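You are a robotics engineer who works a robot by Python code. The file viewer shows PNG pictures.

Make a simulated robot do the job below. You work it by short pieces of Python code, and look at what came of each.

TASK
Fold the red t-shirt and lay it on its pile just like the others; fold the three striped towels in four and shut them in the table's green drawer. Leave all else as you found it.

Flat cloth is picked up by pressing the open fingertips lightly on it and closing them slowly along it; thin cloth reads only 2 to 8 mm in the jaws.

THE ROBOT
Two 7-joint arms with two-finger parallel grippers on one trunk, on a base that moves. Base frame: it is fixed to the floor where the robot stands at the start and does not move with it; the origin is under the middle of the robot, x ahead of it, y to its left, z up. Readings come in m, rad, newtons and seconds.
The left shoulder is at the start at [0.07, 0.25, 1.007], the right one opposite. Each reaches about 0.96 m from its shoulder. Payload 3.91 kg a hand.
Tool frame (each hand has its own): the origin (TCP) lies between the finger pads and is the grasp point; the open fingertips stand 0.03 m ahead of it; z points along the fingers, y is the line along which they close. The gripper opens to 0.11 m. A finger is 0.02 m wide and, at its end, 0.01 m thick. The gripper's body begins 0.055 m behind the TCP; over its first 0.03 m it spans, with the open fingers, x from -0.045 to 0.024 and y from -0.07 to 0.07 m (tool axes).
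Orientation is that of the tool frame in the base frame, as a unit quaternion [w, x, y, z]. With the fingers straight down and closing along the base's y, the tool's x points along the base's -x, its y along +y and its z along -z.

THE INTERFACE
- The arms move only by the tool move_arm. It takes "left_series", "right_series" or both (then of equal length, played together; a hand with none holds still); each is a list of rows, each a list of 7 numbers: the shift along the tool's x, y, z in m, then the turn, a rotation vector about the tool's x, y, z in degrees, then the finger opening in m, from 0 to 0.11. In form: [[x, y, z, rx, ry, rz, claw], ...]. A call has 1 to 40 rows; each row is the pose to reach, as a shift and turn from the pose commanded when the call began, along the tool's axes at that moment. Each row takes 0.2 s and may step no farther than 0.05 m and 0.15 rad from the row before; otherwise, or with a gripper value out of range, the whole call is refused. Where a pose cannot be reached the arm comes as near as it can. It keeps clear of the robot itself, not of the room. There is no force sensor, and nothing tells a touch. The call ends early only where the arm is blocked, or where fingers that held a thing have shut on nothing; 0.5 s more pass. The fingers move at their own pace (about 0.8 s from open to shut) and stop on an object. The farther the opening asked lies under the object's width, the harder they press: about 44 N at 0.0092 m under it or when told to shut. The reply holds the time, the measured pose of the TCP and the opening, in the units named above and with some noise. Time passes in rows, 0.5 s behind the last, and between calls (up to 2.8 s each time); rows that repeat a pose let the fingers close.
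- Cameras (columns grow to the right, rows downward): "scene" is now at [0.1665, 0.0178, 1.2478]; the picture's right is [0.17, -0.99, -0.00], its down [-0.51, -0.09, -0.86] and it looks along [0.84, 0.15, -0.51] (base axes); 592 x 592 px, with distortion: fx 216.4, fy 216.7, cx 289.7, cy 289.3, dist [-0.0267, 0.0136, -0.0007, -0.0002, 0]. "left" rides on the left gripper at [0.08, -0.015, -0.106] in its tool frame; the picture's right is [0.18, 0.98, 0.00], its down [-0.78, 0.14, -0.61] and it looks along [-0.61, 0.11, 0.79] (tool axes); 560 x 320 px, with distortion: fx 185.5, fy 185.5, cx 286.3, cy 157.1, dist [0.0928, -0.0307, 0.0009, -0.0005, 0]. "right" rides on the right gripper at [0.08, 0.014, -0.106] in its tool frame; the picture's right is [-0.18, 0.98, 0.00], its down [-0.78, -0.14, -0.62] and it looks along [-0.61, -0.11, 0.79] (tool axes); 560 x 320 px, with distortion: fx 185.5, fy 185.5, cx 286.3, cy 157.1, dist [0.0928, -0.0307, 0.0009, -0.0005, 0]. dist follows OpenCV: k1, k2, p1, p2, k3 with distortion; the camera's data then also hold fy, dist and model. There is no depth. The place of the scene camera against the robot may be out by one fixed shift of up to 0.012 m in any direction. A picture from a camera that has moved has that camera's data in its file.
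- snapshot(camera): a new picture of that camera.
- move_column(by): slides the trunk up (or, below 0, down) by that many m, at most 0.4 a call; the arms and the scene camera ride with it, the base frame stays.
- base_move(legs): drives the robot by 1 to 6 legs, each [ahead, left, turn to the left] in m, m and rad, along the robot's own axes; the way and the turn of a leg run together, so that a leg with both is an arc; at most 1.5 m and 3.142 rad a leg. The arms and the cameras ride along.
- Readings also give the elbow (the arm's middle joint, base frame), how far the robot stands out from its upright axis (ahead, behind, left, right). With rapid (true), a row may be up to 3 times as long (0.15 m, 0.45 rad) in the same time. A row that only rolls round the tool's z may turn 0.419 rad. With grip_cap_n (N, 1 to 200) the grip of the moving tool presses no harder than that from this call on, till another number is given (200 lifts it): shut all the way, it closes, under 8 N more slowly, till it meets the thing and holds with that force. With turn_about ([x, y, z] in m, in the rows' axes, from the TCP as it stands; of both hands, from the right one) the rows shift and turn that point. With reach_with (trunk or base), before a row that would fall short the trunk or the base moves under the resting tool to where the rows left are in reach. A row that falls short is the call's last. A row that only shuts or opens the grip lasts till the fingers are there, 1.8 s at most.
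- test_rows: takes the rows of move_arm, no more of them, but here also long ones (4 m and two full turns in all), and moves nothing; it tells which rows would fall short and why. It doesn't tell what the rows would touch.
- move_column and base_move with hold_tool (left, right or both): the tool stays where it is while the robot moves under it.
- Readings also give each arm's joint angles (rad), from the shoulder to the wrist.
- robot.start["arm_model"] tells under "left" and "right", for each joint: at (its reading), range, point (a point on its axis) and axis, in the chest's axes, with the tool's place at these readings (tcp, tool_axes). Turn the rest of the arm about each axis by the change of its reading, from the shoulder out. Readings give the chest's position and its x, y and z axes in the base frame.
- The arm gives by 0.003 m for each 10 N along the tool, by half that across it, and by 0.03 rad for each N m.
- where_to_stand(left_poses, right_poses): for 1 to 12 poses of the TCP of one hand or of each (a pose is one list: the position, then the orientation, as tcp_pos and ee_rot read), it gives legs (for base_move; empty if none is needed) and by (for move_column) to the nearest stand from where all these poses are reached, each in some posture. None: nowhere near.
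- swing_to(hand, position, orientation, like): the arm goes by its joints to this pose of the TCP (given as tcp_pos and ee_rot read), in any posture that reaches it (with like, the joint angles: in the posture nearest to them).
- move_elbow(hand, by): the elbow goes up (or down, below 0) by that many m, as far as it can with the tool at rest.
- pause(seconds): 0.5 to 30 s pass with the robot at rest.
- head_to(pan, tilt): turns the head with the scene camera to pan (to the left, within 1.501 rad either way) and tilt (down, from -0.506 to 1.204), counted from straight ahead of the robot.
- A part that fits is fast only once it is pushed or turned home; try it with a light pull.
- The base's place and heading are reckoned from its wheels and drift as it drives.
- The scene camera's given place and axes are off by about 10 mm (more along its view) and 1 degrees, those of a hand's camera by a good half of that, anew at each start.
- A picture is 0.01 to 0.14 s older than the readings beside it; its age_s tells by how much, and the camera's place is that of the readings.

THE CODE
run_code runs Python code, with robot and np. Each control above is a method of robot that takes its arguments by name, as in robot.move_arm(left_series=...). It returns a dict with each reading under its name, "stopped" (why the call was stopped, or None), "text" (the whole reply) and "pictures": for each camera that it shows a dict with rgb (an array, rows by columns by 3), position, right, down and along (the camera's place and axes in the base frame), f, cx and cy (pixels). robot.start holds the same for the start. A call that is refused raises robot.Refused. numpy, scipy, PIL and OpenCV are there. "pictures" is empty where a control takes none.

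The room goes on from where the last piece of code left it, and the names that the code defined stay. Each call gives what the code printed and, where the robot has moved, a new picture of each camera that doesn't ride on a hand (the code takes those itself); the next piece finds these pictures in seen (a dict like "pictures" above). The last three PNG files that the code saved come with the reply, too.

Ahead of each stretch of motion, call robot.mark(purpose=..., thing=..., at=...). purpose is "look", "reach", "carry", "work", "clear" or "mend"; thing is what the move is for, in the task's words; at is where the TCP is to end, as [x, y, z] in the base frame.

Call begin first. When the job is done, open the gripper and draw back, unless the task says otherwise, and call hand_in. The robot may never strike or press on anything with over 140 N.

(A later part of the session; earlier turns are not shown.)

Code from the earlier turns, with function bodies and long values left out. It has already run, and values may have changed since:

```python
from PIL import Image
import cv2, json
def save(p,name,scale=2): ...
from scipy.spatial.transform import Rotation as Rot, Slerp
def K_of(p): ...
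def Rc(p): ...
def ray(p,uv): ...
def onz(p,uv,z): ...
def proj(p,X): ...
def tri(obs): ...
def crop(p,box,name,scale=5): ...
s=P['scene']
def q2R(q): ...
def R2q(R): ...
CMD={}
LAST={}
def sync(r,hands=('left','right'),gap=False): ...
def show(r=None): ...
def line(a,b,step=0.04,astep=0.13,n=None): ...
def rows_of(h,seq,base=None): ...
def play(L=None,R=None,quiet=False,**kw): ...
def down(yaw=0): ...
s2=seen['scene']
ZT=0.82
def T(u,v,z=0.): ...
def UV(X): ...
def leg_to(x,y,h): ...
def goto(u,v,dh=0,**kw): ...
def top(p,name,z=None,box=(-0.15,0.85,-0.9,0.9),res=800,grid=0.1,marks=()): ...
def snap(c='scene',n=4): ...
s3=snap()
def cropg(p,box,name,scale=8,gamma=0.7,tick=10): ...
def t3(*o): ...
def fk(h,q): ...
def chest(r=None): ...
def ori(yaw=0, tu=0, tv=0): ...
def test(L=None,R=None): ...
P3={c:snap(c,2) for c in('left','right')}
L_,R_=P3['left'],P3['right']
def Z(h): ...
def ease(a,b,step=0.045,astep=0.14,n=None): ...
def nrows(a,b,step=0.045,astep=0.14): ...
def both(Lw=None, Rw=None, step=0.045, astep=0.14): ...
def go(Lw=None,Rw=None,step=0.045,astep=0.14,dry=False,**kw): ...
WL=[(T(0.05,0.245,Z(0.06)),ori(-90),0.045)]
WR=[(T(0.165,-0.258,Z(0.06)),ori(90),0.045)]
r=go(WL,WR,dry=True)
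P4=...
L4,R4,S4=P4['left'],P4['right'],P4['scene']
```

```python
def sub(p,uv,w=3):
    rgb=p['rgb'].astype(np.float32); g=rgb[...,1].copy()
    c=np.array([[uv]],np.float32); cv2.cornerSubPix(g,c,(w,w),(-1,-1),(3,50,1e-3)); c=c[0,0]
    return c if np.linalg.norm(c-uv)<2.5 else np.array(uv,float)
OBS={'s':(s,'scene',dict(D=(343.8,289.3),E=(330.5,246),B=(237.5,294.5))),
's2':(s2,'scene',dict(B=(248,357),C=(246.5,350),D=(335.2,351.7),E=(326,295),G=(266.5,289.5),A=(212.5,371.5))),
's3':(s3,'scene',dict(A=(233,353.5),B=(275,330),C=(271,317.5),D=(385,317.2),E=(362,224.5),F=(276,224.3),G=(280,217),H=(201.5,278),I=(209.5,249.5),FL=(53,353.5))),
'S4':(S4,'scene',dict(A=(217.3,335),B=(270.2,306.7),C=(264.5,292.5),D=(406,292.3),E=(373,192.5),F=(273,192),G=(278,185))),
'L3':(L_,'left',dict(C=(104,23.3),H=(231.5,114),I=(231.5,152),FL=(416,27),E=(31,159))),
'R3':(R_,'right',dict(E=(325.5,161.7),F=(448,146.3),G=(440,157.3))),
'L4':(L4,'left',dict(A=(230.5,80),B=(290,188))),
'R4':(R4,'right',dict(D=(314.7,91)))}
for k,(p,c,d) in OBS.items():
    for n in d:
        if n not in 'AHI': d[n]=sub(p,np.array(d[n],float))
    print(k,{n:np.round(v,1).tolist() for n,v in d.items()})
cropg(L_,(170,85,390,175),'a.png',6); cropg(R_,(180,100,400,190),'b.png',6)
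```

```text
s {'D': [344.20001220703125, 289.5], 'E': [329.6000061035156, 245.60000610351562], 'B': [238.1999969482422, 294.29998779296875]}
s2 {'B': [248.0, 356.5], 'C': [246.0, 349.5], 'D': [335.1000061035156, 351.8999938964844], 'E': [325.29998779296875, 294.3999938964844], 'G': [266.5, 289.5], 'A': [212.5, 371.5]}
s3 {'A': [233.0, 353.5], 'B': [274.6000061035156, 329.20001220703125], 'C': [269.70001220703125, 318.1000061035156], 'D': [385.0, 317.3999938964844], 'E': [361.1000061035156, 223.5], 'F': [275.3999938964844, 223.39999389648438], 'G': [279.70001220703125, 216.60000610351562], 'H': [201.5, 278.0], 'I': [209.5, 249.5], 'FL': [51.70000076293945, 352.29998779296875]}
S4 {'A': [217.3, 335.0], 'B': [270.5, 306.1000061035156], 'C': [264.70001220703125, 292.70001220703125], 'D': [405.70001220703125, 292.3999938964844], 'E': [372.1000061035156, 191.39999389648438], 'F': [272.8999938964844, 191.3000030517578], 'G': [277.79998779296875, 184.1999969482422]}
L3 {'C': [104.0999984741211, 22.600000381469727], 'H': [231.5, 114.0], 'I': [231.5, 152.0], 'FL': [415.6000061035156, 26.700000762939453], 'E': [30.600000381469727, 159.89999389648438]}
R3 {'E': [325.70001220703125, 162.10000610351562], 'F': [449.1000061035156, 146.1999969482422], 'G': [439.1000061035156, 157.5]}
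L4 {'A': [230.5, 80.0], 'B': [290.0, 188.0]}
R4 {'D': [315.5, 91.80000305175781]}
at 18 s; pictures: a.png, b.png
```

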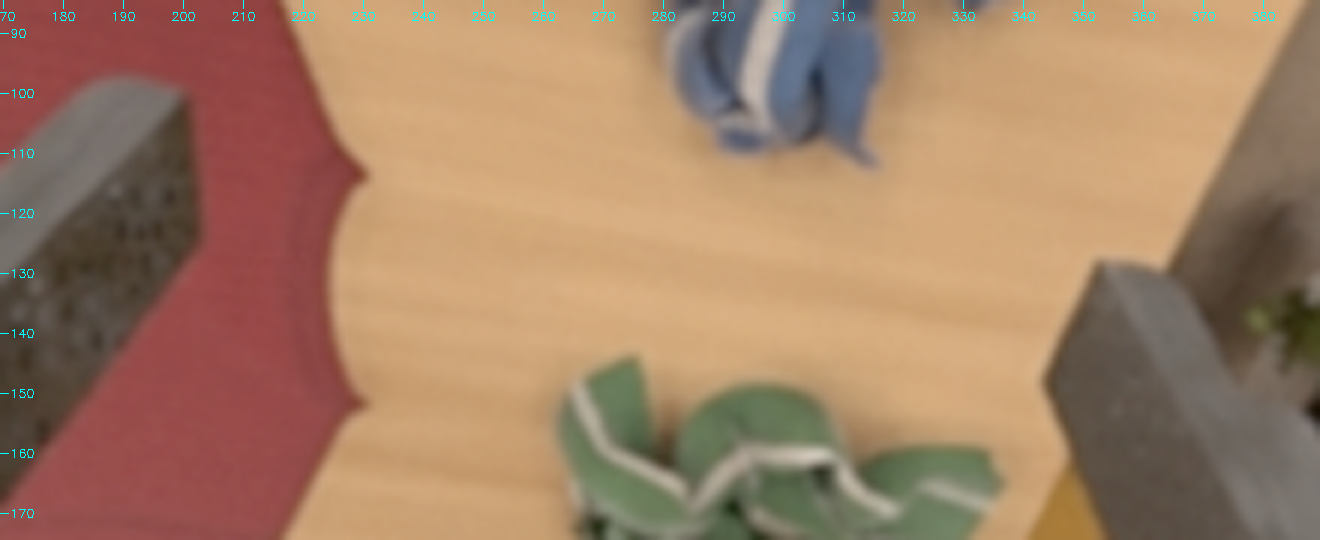

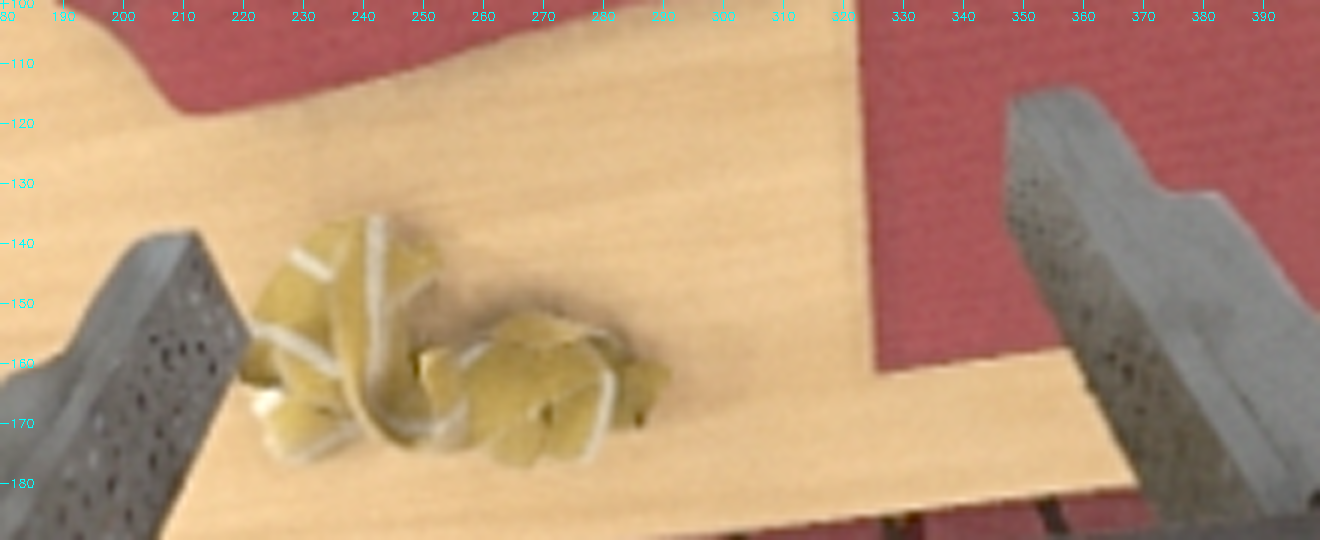

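```python
from scipy.optimize import least_squares
def corr(p,x):
    q=dict(p); Rm=Rc(p); q['position']=np.array(p['position'])+Rm@x[:3]; Rn=Rm@Rot.from_rotvec(x[3:6]).as_matrix()
    q['right'],q['down'],q['along']=Rn.T; return q
def intool(p,h):
    c,Rt=np.array(LAST[h+'_tcp_pos']),q2R(LAST[h+'_ee_rot']); q=dict(p)
    q['position']=Rt.inv().apply(p['position']-c)
    for k in('right','down','along'): q[k]=Rt.inv().apply(p[k])
    return q
TC={'left':intool(L4,'left'),'right':intool(R4,'right')}
for h in TC: print({k:TC[h][k] for k in('position','right','down','along')})
TC['left']['position']=np.array([0.08,-0.015,-0.106]); TC['right']['position']=np.array([0.08,0.014,-0.106])
FO={'left':[((.01,-.055),(201,99.5)),((-.01,-.055),(203,124.5)),((.01,.055),(352,128)),((-.01,.055),(343.5,148)),((.01,-.0225),(248.7,109)),((.01,.0225),(310.5,120.3)),((-.01,.0225),(305,139.5))],
'right':[((.01,-.055),(212,137.5)),((-.01,-.055),(222,157)),((.01,.055),(347.5,116)),((-.01,.055),(346.5,137)),((.01,-.0225),(249.7,132)),((-.01,-.0225),(256.3,150)),((.01,.0225),(306,122.3))]}
names=sorted({n for k in OBS for n in OBS[k][2]}); X0={}
for n in names:
    for k in('s3','S4'):
        if n in OBS[k][2]: X0[n]=onz(OBS[k][0],OBS[k][2][n],ZT)[0][:2]
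views=list(OBS)
tipsS=[]
for h,uvs in(('left',[((0,-.0275),(215.3,319.7))]),('right',[((0,-.0275),(403,263.7)),((0,.0275),(409,279.5))])):
    c,Rt=np.array(LAST[h+'_tcp_pos']),q2R(LAST[h+'_ee_rot'])
    for xy,uv in uvs: tipsS.append((c+Rt.apply([*xy,0.03]),uv))
def res(x,pr=False):
    m={'scene':x[0:6],'left':x[6:12],'right':x[12:18]}; z=x[18]; pts=x[19:19+2*len(names)].reshape(-1,2); ve=x[19+2*len(names):].reshape(-1,6)
    out=[x[0:3]/0.012,x[3:6]/0.017,x[6:9]/0.007,x[9:12]/0.011,x[12:15]/0.007,x[15:18]/0.011]
    for i,k in enumerate(views):
        p,c,d=OBS[k]; q=corr(corr(p,m[c]),ve[i])
        sp,sr=((0.005,0.005) if k in('s','s2') else (0.001,0.002)) if c=='scene' else (0.003,0.005)
        out+=[ve[i,:3]/sp,ve[i,3:]/sr]
        for n in d:
            e=proj(q,[*pts[names.index(n)],z])[0]-d[n]; out.append(e/0.7)
            if pr: print(k,n,e.round(1),end='; ')
    for h in FO:
        q=corr(TC[h],m[h])
        for xy,uv in FO[h]:
            e=proj(q,[*xy,0.03])[0]-uv; out.append(e/1.0)
            if pr: print(h,e.round(1),end='; ')
    for X,uv in tipsS:
        e=proj(corr(S4,m['scene']),X)[0]-uv; out.append(e/1.5)
        if pr: print('tip',e.round(1),end='; ')
    return np.concatenate(out)
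x0=np.r_[np.zeros(18),ZT,np.concatenate([X0[n] for n in names]),np.zeros(6*len(views))]
sol=least_squares(res,x0,x_scale=0.01); x=sol.x; res(x,True); print()
CAL={'scene':x[0:6],'left':x[6:12],'right':x[12:18]}; print(CAL,'z',x[18], 'sd',np.sqrt(np.diag(np.linalg.inv(sol.jac.T@sol.jac)))[18])
PT={n:UV([*x[19+2*i:21+2*i],x[18]]) for i,n in enumerate(names)}
for n in PT: print(n,PT[n])
```

```text
{'position': array([ 0.0801, -0.0142, -0.1051]), 'right': array([ 0.1757,  0.9844, -0.0005]), 'down': array([-0.7752,  0.138 , -0.6165]), 'along': array([-0.6068,  0.1088,  0.7874])}
{'position': array([ 0.0795,  0.0153, -0.1054]), 'right': array([-0.1809,  0.9836, -0.001 ]), 'down': array([-0.775 , -0.1432, -0.6155]), 'along': array([-0.6055, -0.1105,  0.7882])}
s D [-0.3  0.1]; s E [ 0.1 -0.2]; s B [ 0.1 -0.1]; s2 B [0.1 0.4]; s2 C [-0.1 -0.2]; s2 D [ 0. -0.]; s2 E [ 0.1 -0. ]; s2 G [-0.1 -0. ]; s2 A [-0.1 -0.2]; s3 A [-0.1 -0. ]; s3 B [0.  0.2]; s3 C [-0.  -0.4]; s3 D [-0.1  0.3]; s3 E [ 0.2 -0.1]; s3 F [ 0.3 -0.1]; s3 G [-0.1  0.2]; s3 H [-0.2  0.1]; s3 I [-0.4  0.2]; s3 FL [0.1 0.1]; S4 A [ 0.4 -0.2]; S4 B [-0.2  0.2]; S4 C [-0.2  0.1]; S4 D [0.  0.3]; S4 E [-0.1 -0.2]; S4 F [ 0.2 -0.2]; S4 G [-0.2  0.2]; L3 C [-0.2 -0.1]; L3 H [-0.2  0.1]; L3 I [-0.3  0.2]; L3 FL [0.  0.1]; L3 E [ 0.2 -0.2]; R3 E [-0.1 -0.3]; R3 F [ 0.3 -0.1]; R3 G [-0.2  0.2]; L4 A [-0.1 -0.1]; L4 B [0.2 0.1]; R4 D [-0.2 -0.1]; left [-0.  0.]; left [0.8 0.8]; left [ 0.5 -1.5]; left [-0.9 -0.2]; left [ 0.7 -0.4]; left [ 0.  -0.8]; left [-1.   2.2]; right [0. 0.]; right [-0.4 -0.6]; right [-0.1 -0.6]; right [0.3 0.4]; right [ 0.6 -0.5]; right [0.8 1.1]; right [-0.8  0.3]; tip [ 0.9 -1.1]; tip [ 0.5 -0.3]; tip [ 0.2 -0.4]; 
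{'scene': array([-0.003 ,  0.0058,  0.0002,  0.0029, -0.0022,  0.0065]), 'left': array([ 0.007 ,  0.0035,  0.0155, -0.0009, -0.0008, -0.0097]), 'right': array([ 0.0048, -0.0026,  0.0013,  0.0051,  0.0074,  0.0004])} z 0.8220650873427602 sd 0.0027383229152584546
A [0.0016 0.2551 0.8221]
B [0.0852 0.1214 0.8221]
C [0.1298 0.1407 0.8221]
D [ 0.1283 -0.2719  0.8221]
E [ 0.6249 -0.276   0.8221]
F [0.6276 0.1366 0.8221]
FL [0.0038 0.8576 0.8221]
G [0.6753 0.1188 0.8221]
H [0.3046 0.4259 0.8221]
I [0.4583 0.4249 0.8221]
at 18 s; pictures: none, as the robot has not moved
```

```python
ZT=0.821
_snap=snap
def snap(c='scene',n=3): return corr(_snap(c,n),CAL[c])
def hold(h,n=1,g=None):
    p,R,g0=CMD[h]; return [(p,R,g0 if g is None else g)]*n
gL=(0.043,0.252); gR=(0.164,-0.252)
robot.mark(purpose='reach',thing='red t-shirt',at=T(*gL,Z(-0.003)).tolist())
r=go([(T(*gL,Z(0.012)),ori(-90),0.045),(T(*gL,Z(-0.003)),ori(-90),0.045)],[(T(*gR,Z(0.012)),ori(90),0.045),(T(*gR,Z(-0.003)),ori(90),0.045)],step=[0.03,0.008])
def look(hs=('left','right'),n=2):
    D={c:snap(c,n) for c in hs}
    ims=[cv2.resize(D[c]['rgb'],None,fx=2,fy=2,interpolation=cv2.INTER_CUBIC) for c in hs if c!='scene']
    if ims: Image.fromarray(np.vstack(ims)).save('hands.png')
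    return D
D=look()
```

```text
left [0.7374 0.4513 0.8509] cmd [0.7393 0.4504 0.848 ] gap 0.045 roterr 0.4 elbow [0.6379, 0.8028, 1.0981] q [1.312, 0.904, -1.721, 2.346, 1.203, -1.44, -0.098]
right [ 0.9222 -0.0343  0.8555] cmd [ 0.9227 -0.0344  0.848 ] gap 0.0449 roterr 0.5 elbow [0.738, -0.3389, 1.1548] q [1.532, 1.077, -1.866, 2.009, 1.401, -1.276, -0.604]
t 18.8 base [0.3883, 0.2149, 0.127] chest [0.3893, 0.2139, 1.1682] stopped None
at 19 s; pictures: scene, hands.png
```

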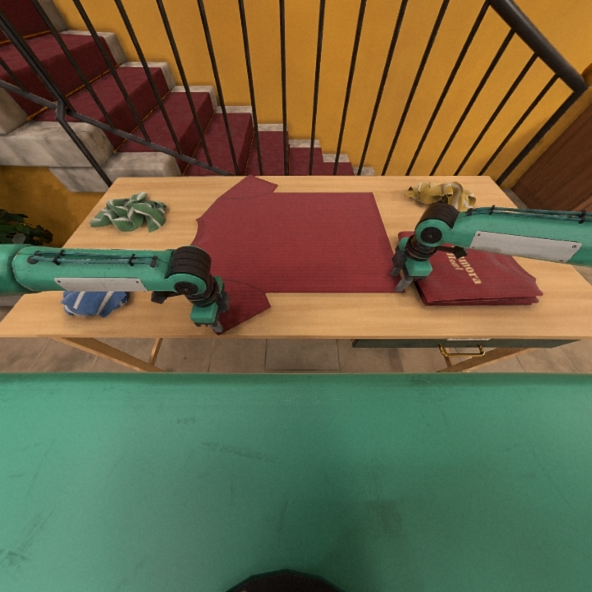

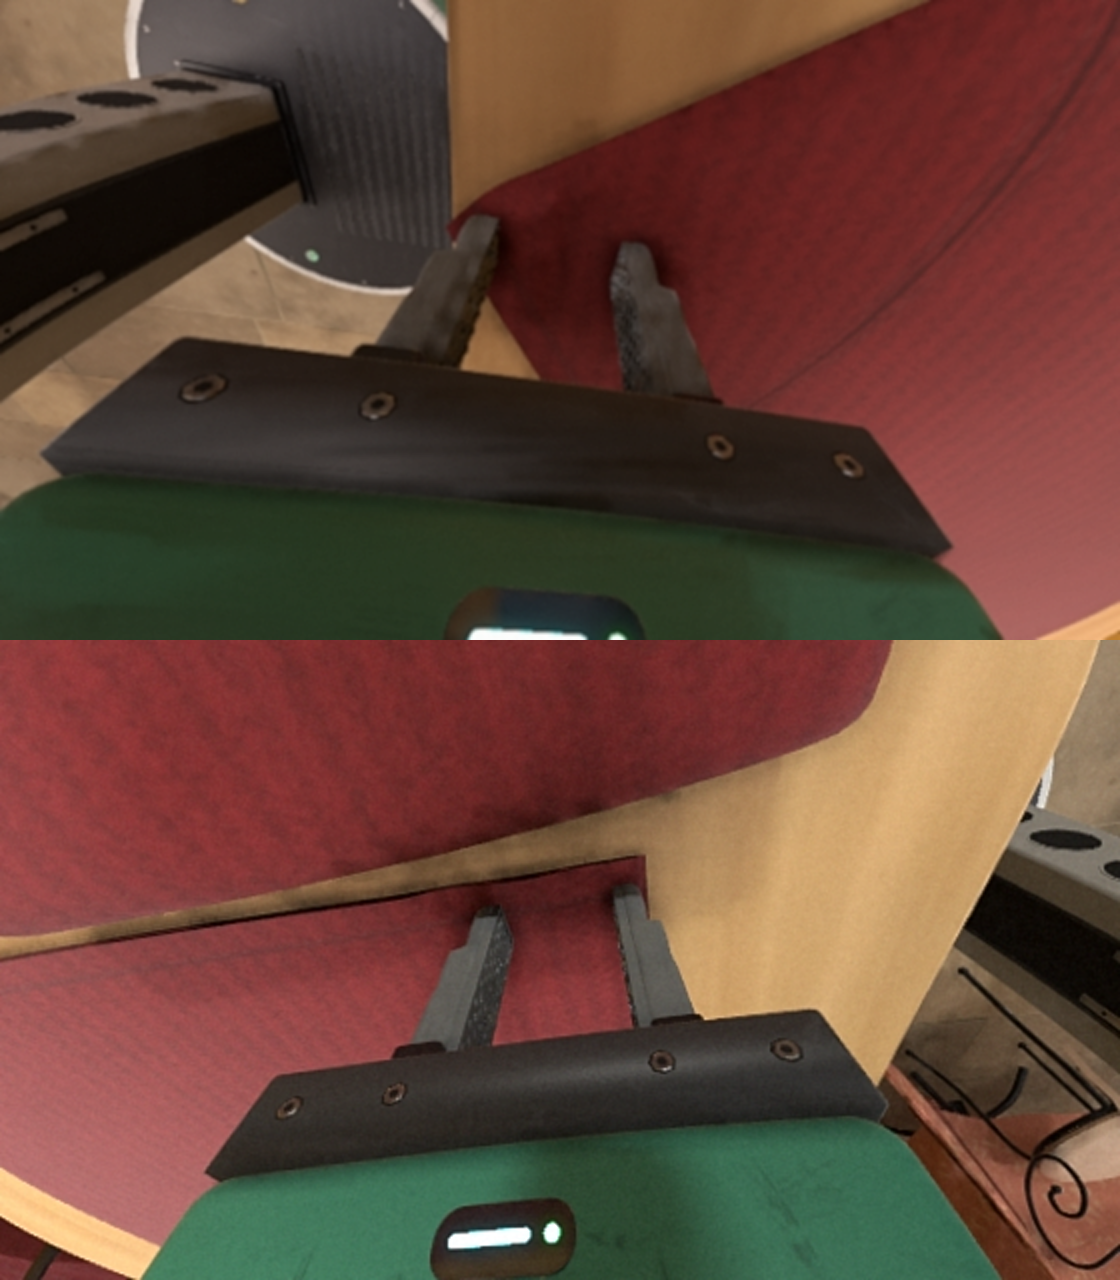

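```python
ZC={'left':0.8515,'right':0.856}
def closing(h,p=None,R=None,g0=None,n=6):
    p=CMD[h][0] if p is None else p; R=R or CMD[h][1]; g0=CMD[h][2] if g0 is None else g0
    return [(p,R,g) for g in np.linspace(g0,0,n+1)[1:]]+[(p,R,0.0)]
robot.mark(purpose='work',thing='red t-shirt',at=T(*gL,0.848).tolist())
r=play(closing('left'),closing('right',T(*gR,0.852)))
D=look()
```

```text
left [0.7383 0.451  0.8512] cmd [0.7393 0.4504 0.848 ] gap 0.0032 roterr 0.2 elbow [0.6371, 0.8041, 1.0979] q [1.312, 0.909, -1.717, 2.349, 1.203, -1.435, -0.096]
right [ 0.9235 -0.0335  0.8559] cmd [ 0.9227 -0.0344  0.852 ] gap 0.0042 roterr 0.4 elbow [0.7391, -0.3391, 1.154] q [1.532, 1.075, -1.862, 2.009, 1.407, -1.281, -0.606]
t 20.7 base [0.3883, 0.2149, 0.127] chest [0.3902, 0.2141, 1.1674] stopped None
at 21 s; pictures: scene, hands.png
```

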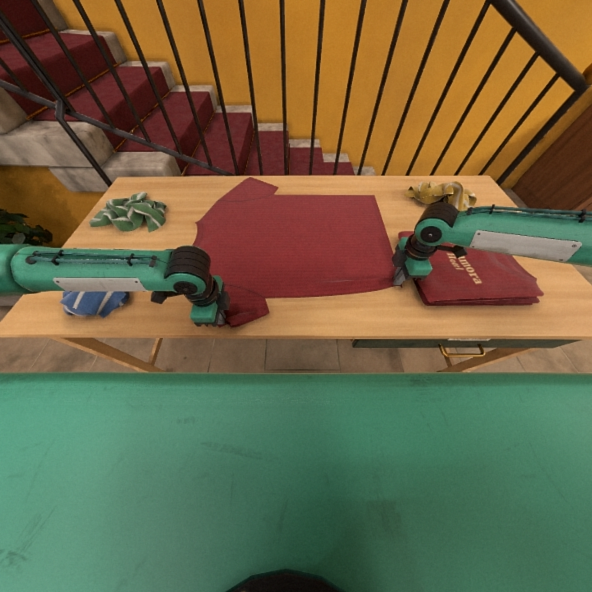

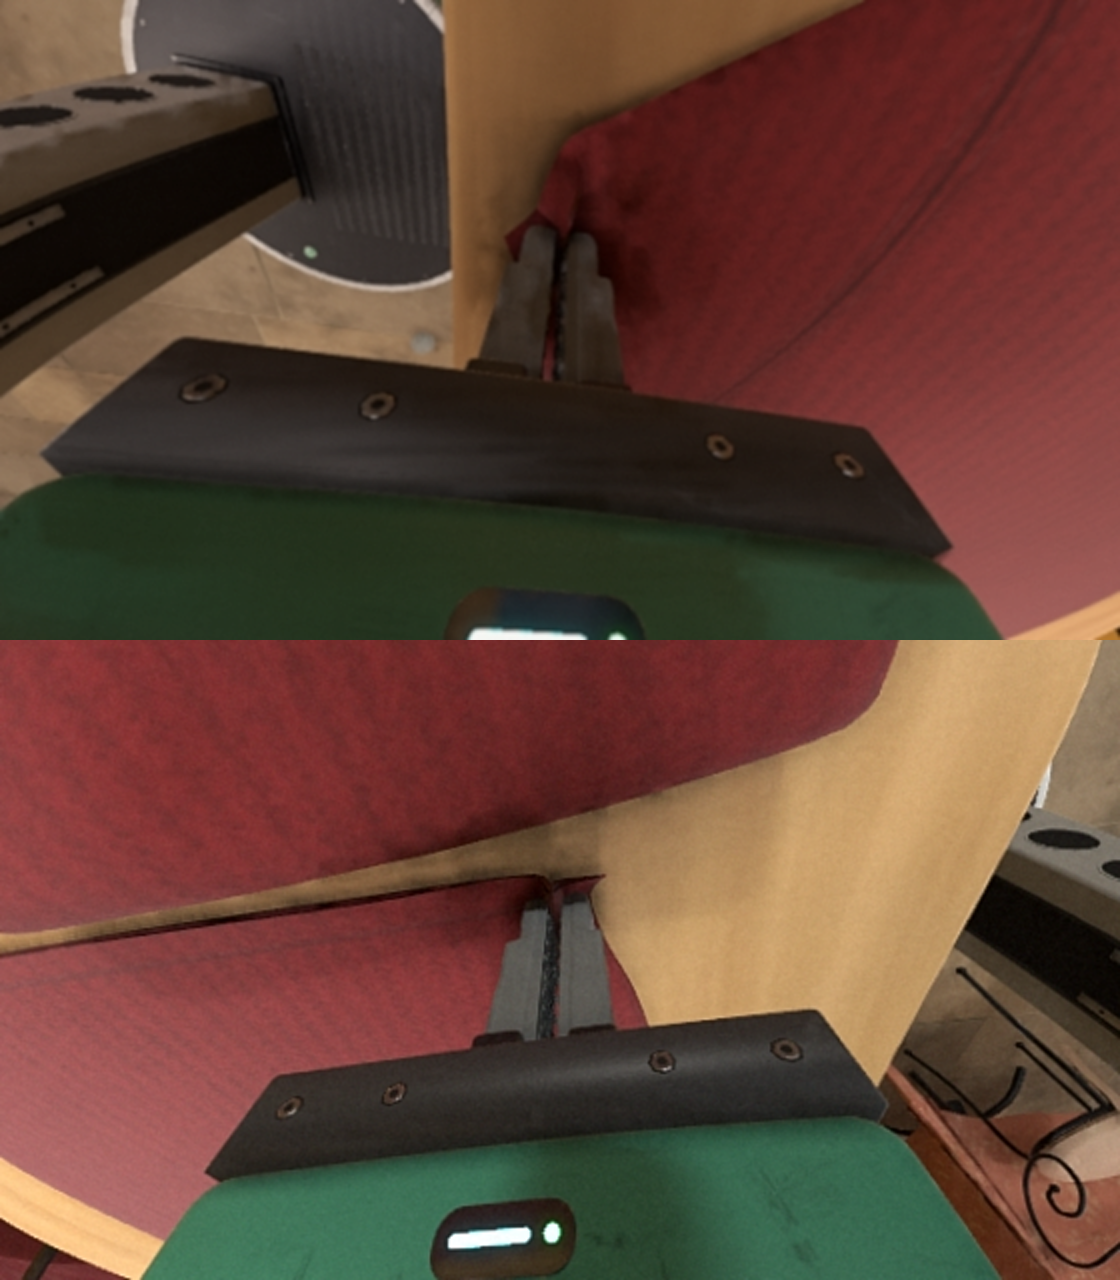

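```python
def zc(h,hh): return ZC[h]+hh
robot.mark(purpose='work',thing='red t-shirt',at=T(-0.075,0.252,zc('left',0.07)).tolist())
r=go([(T(0.058,0.252,zc('left',0.07)),ori(-90),0)],[(T(0.168,-0.252,zc('right',0.025)),ori(90),0)],step=0.025,quiet=True)
b=UV([*LAST['robot x, y, heading'][:2],0])
r=robot.base_move(legs=[[-0.13,0,0]]); sync(r); show()
D=look(('left','right','scene')); top(D['scene'],'a.png')
```

```text
left [0.6275 0.4358 0.9209] cmd [0.6275 0.4358 0.9209] gap 0.0032 roterr 0.0 elbow [0.5149, 0.79, 1.1362] q [1.452, 0.918, -1.628, 2.367, 1.41, -1.513, -0.115]
right [ 0.8011 -0.0501  0.88  ] cmd [ 0.8011 -0.0501  0.88  ] gap 0.004 roterr 0.0 elbow [0.612, -0.357, 1.165] q [1.59, 1.082, -1.859, 2.023, 1.456, -1.323, -0.613]
t 24.5 base [0.2607, 0.1965, 0.123] chest [0.2669, 0.1967, 1.167] stopped None
at 25 s; pictures: scene, hands.png, a.png
```

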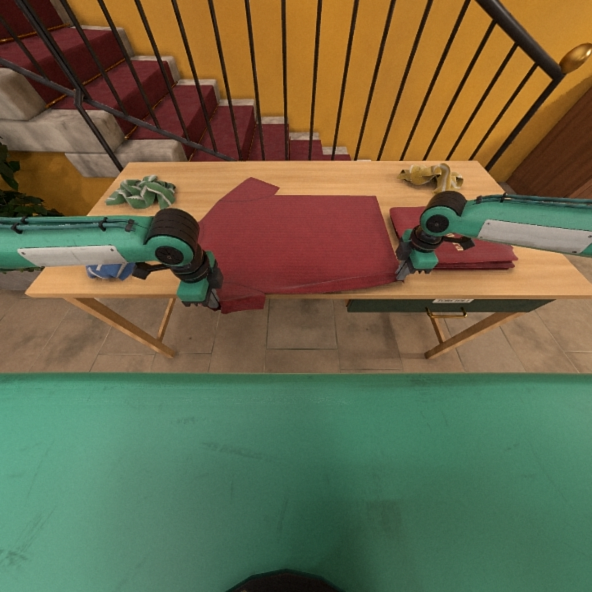

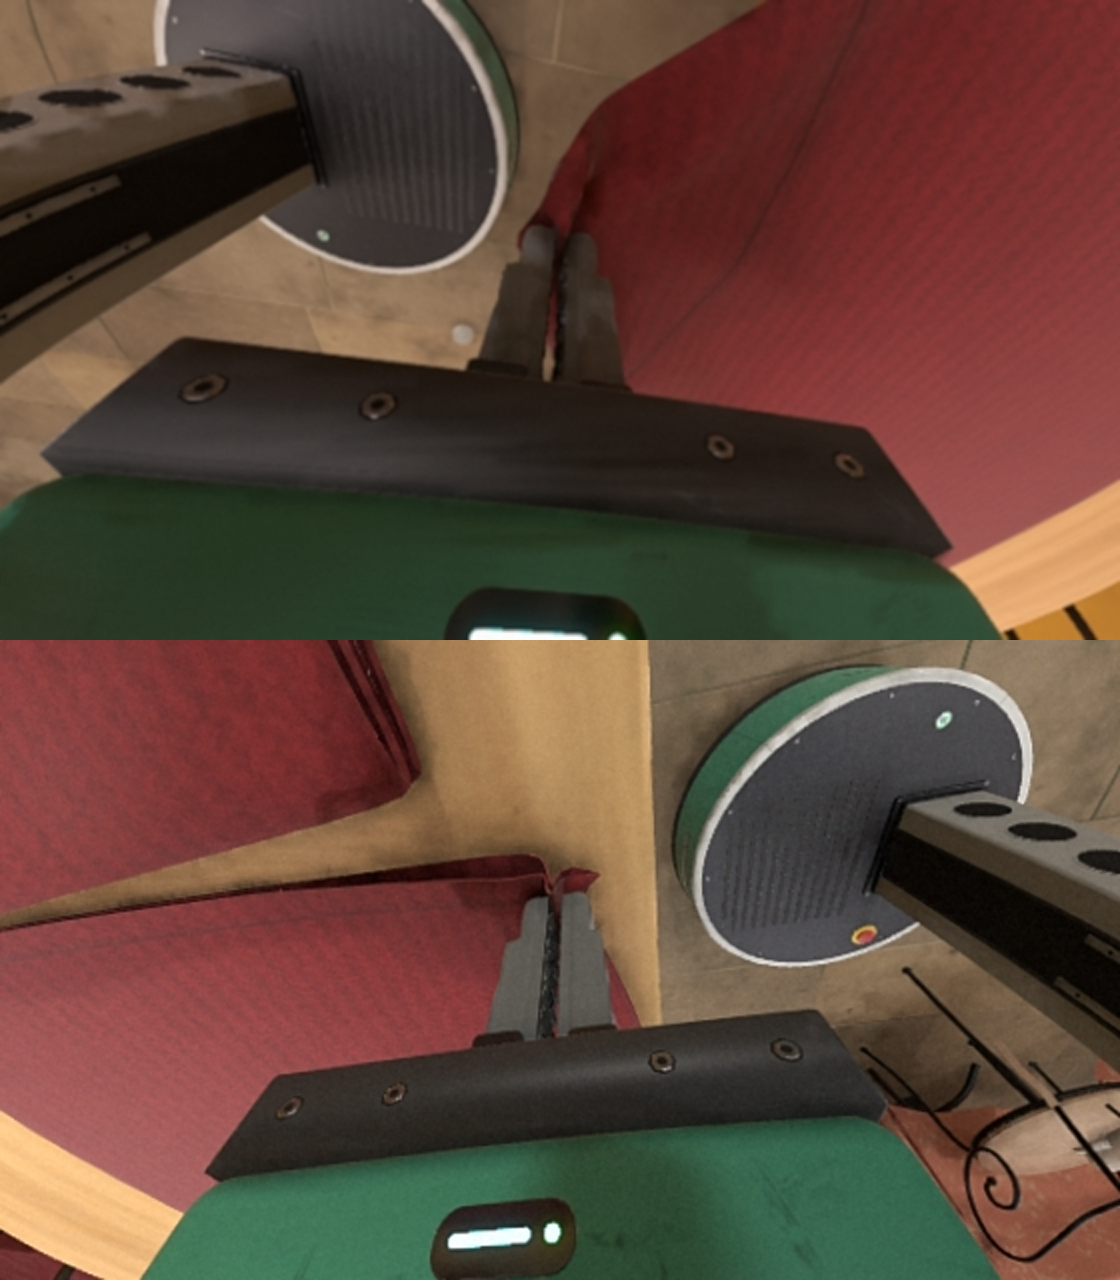

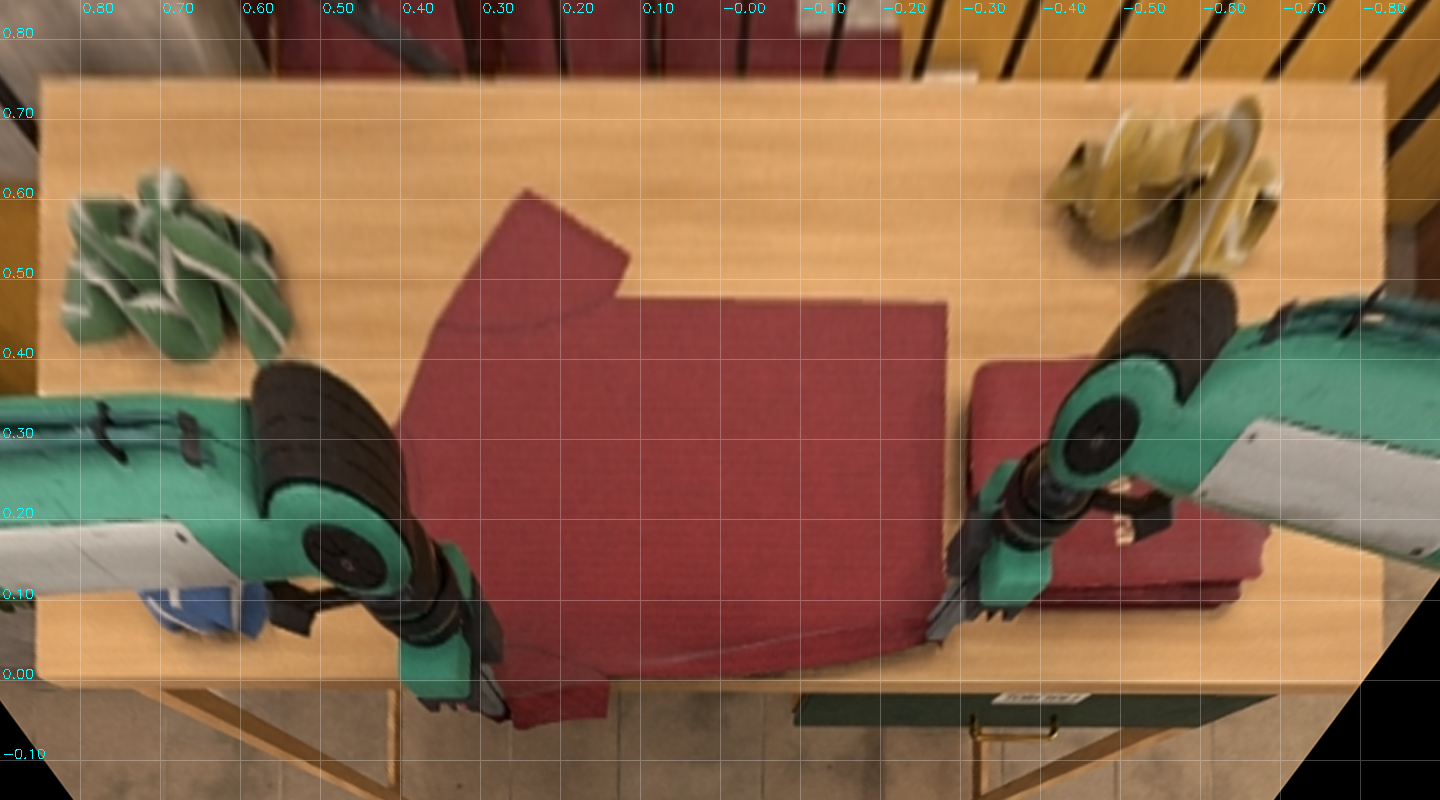

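```python
def arc(h,uc,v,ru,rh,a0,a1,n,yaw,t0,t1,hend=0.0,sgn=1,v1=None):
    out=[]
    for t in np.linspace(0,1,n+1)[1:]:
        a=np.radians(a0+(a1-a0)*t)
        out.append((T(uc-sgn*ru*np.cos(a),v if v1 is None else v+(v1-v)*t,zc(h,rh*np.sin(a)+hend*t)),ori(yaw,tu=t0+(t1-t0)*t),0.0))
    return out
def tipfix(seq):
    # the given point is where the TCP would be with fingers down; keep the fingertips there when tilted
    return [(p+np.array([0,0,-0.03])-R.apply([0,0,0.03]),R,g) for p,R,g in seq]
print(UV(CMD['left'][0]),UV(CMD['right'][0]))
Ls=tipfix(arc('left',0.093,0.252,0.174,0.165,24,176,15,-90,0,-27,0.012))
Rs=tipfix(arc('right',0.087,-0.252,0.054,0.052,28,170,15,90,0,-33,0.012))
r=test(Ls,Rs)
if 'every row' in r['text']:
    robot.mark(purpose='work',thing='red t-shirt',at=Ls[-1][0].tolist())
    play(Ls,Rs); D=look(('left','right','scene')); top(D['scene'],'a.png',box=(-0.1,0.7,-0.5,0.6),res=1200)
```

```text
[-0.0697  0.2516  0.9209] [ 0.0414 -0.2523  0.88  ]
every row is in reach
left [0.9788 0.48   0.8717] cmd [0.9746 0.4802 0.8717] gap 0.0032 roterr 0.4 elbow [0.693, 0.494, 1.1049] q [1.415, 0.023, -1.611, 0.215, 1.663, -1.869, -1.372]
right [ 0.9148 -0.036   0.8726] cmd [ 0.9152 -0.0353  0.8722] gap 0.0039 roterr 0.3 elbow [0.7199, -0.2261, 1.142] q [1.508, 0.653, -1.829, 1.189, 1.923, -1.77, -1.047]
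t 28.7 base [0.2608, 0.1965, 0.123] chest [0.2687, 0.1962, 1.1673] stopped None
at 29 s; pictures: scene, hands.png, a.png
```

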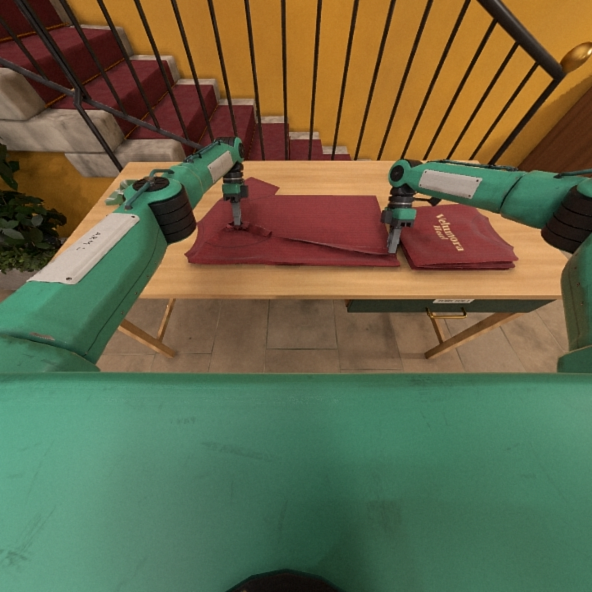

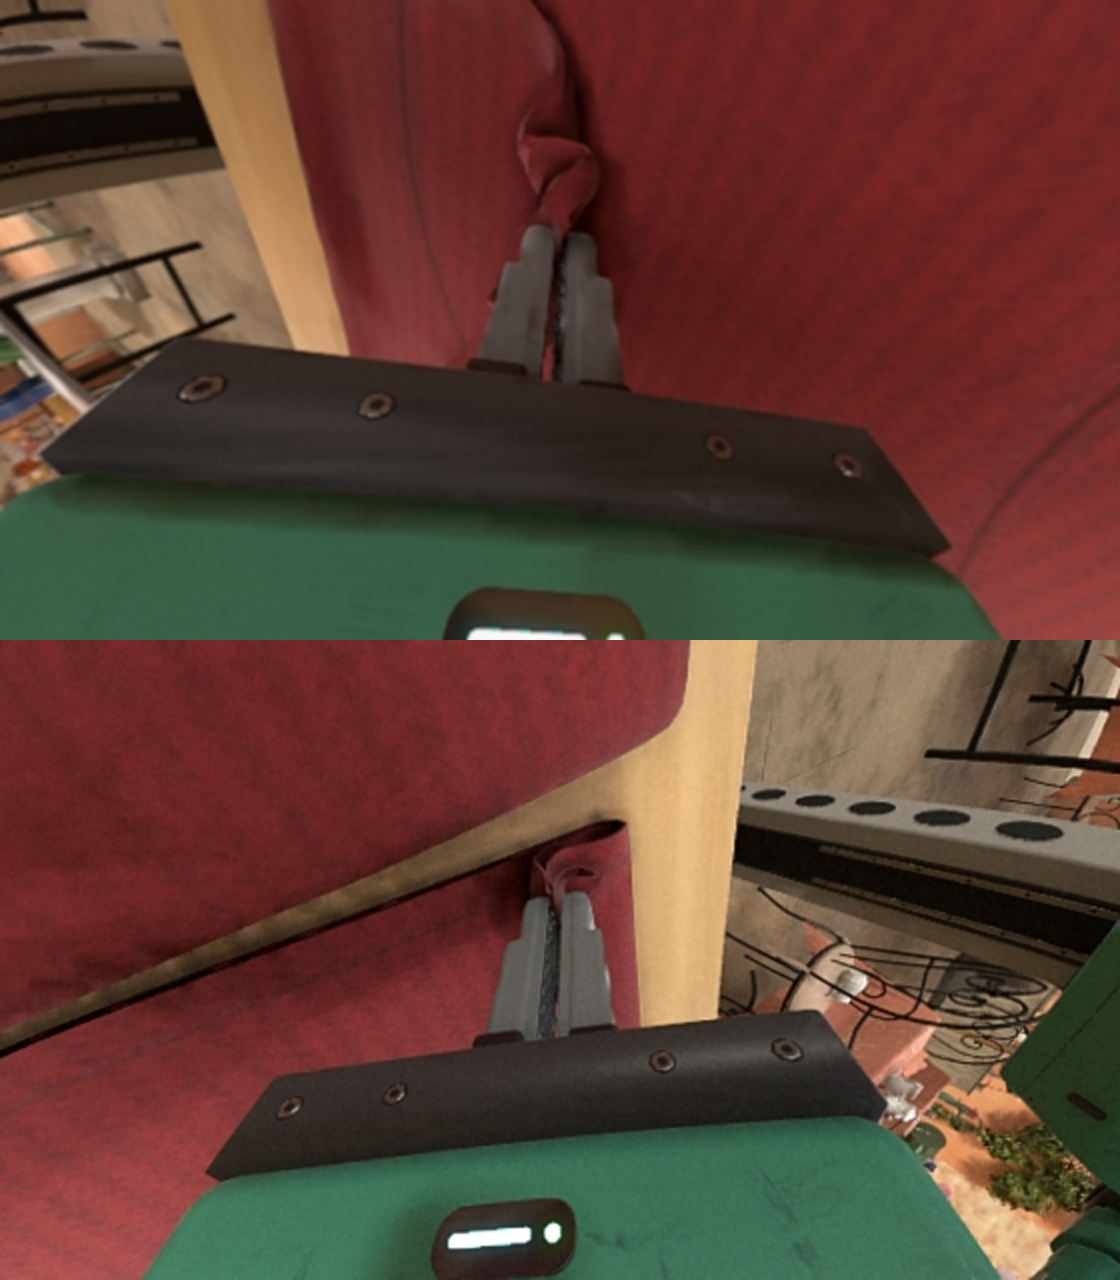

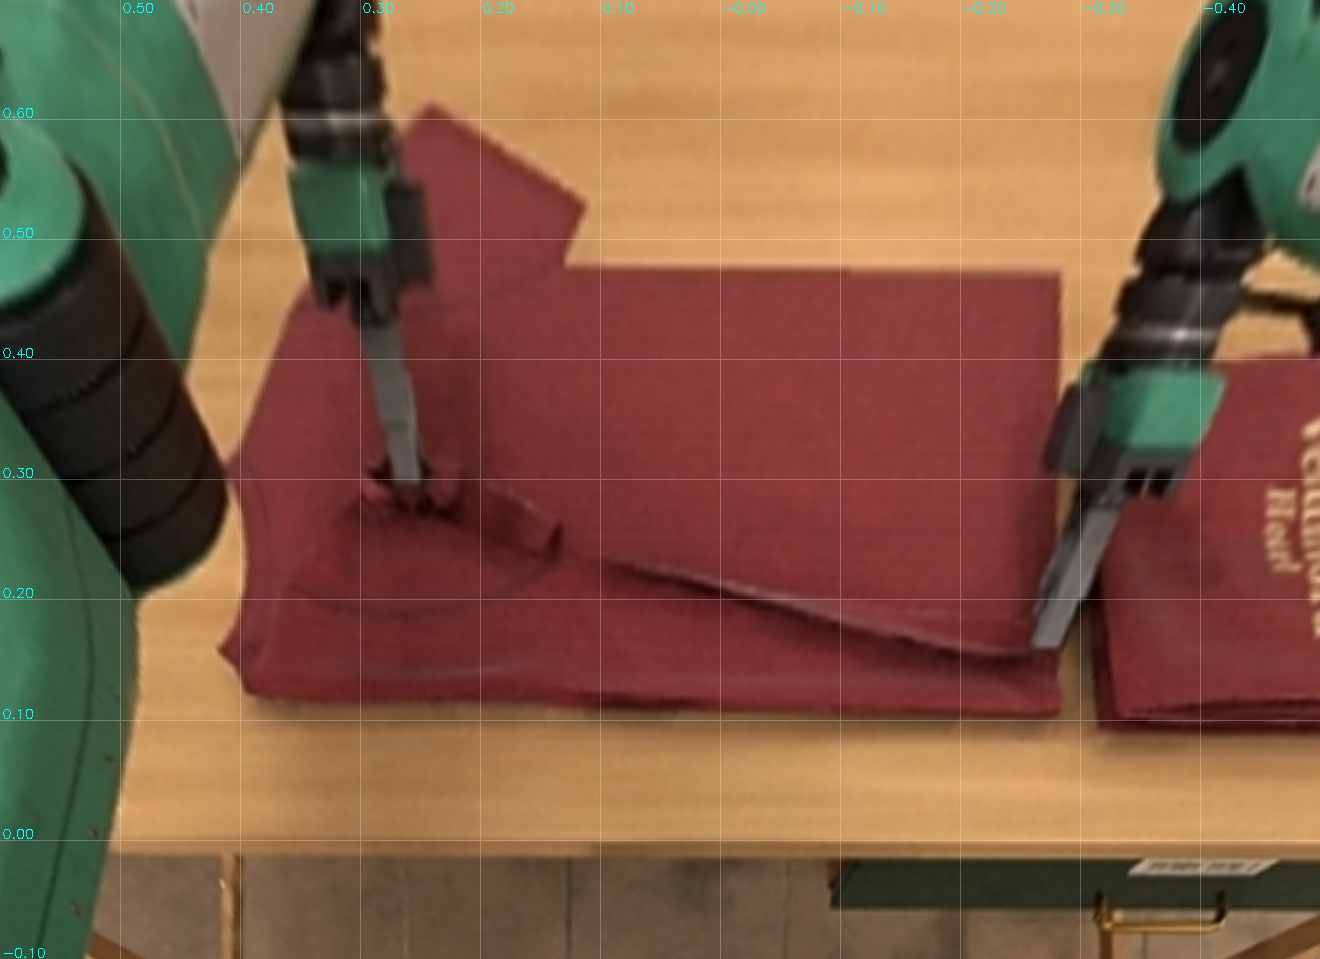

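```python
def sh(h,du=0,dv=0,dz=0,R=None,g=None,base=None):
    p,R0_,g0=base or CMD[h]; return (p+T(du,dv,dz)-T(0,0,0),R or R0_,g0 if g is None else g)
robot.mark(purpose='work',thing='red t-shirt',at=sh('left',-0.027,0,0.004)[0].tolist())
go([sh('left',-0.027,0,0.004)],[sh('right',-0.017,0,0.002)],step=0.01,quiet=True)
D=look(('scene',)); top(D['scene'],'b.png',box=(-0.1,0.7,-0.5,0.6),res=1200)
robot.mark(purpose='clear',thing='red t-shirt',at=sh('left',0.0,0,0.08)[0].tolist())
L=[sh('left',0,0,0,g=0.03),sh('left',0.008,0,0.0,g=0.05),sh('left',0.02,0,0.012,g=0.05),sh('left',0.03,0,0.04,R=ori(-90,-20),g=0.05),sh('left',0.035,0,0.07,R=ori(-90,-13),g=0.05),sh('left',0.04,0,0.09,R=ori(-90,-6),g=0.05)]
R=[sh('right',0,0,0,g=0.03),sh('right',0.008,0,0.0,g=0.05),sh('right',0.02,0,0.012,g=0.05),sh('right',0.04,0,0.04,R=ori(90,-26),g=0.05),sh('right',0.07,0,0.07,R=ori(90,-19),g=0.05),sh('right',0.11,0,0.09,R=ori(90,-12),g=0.05)]
play(L,R); D=look(('left','right','scene')); top(D['scene'],'a.png',box=(-0.1,0.7,-0.5,0.6),res=1200)
```

```text
left [0.9872 0.4823 0.9663] cmd [0.9875 0.4818 0.9657] gap 0.0503 roterr 0.2 elbow [0.6601, 0.6291, 1.1669] q [1.574, 0.375, -1.602, 0.96, 1.646, -1.63, -0.99]
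right [ 1.0065 -0.0239  0.9654] cmd [ 1.0075 -0.0236  0.9642] gap 0.0499 roterr 0.3 elbow [0.7259, -0.212, 1.1952] q [1.667, 0.616, -1.796, 1.108, 1.81, -1.641, -1.089]
t 33.7 base [0.2608, 0.1965, 0.123] chest [0.2687, 0.1969, 1.1664] stopped None
at 34 s; pictures: scene, b.png, hands.png, a.png
```

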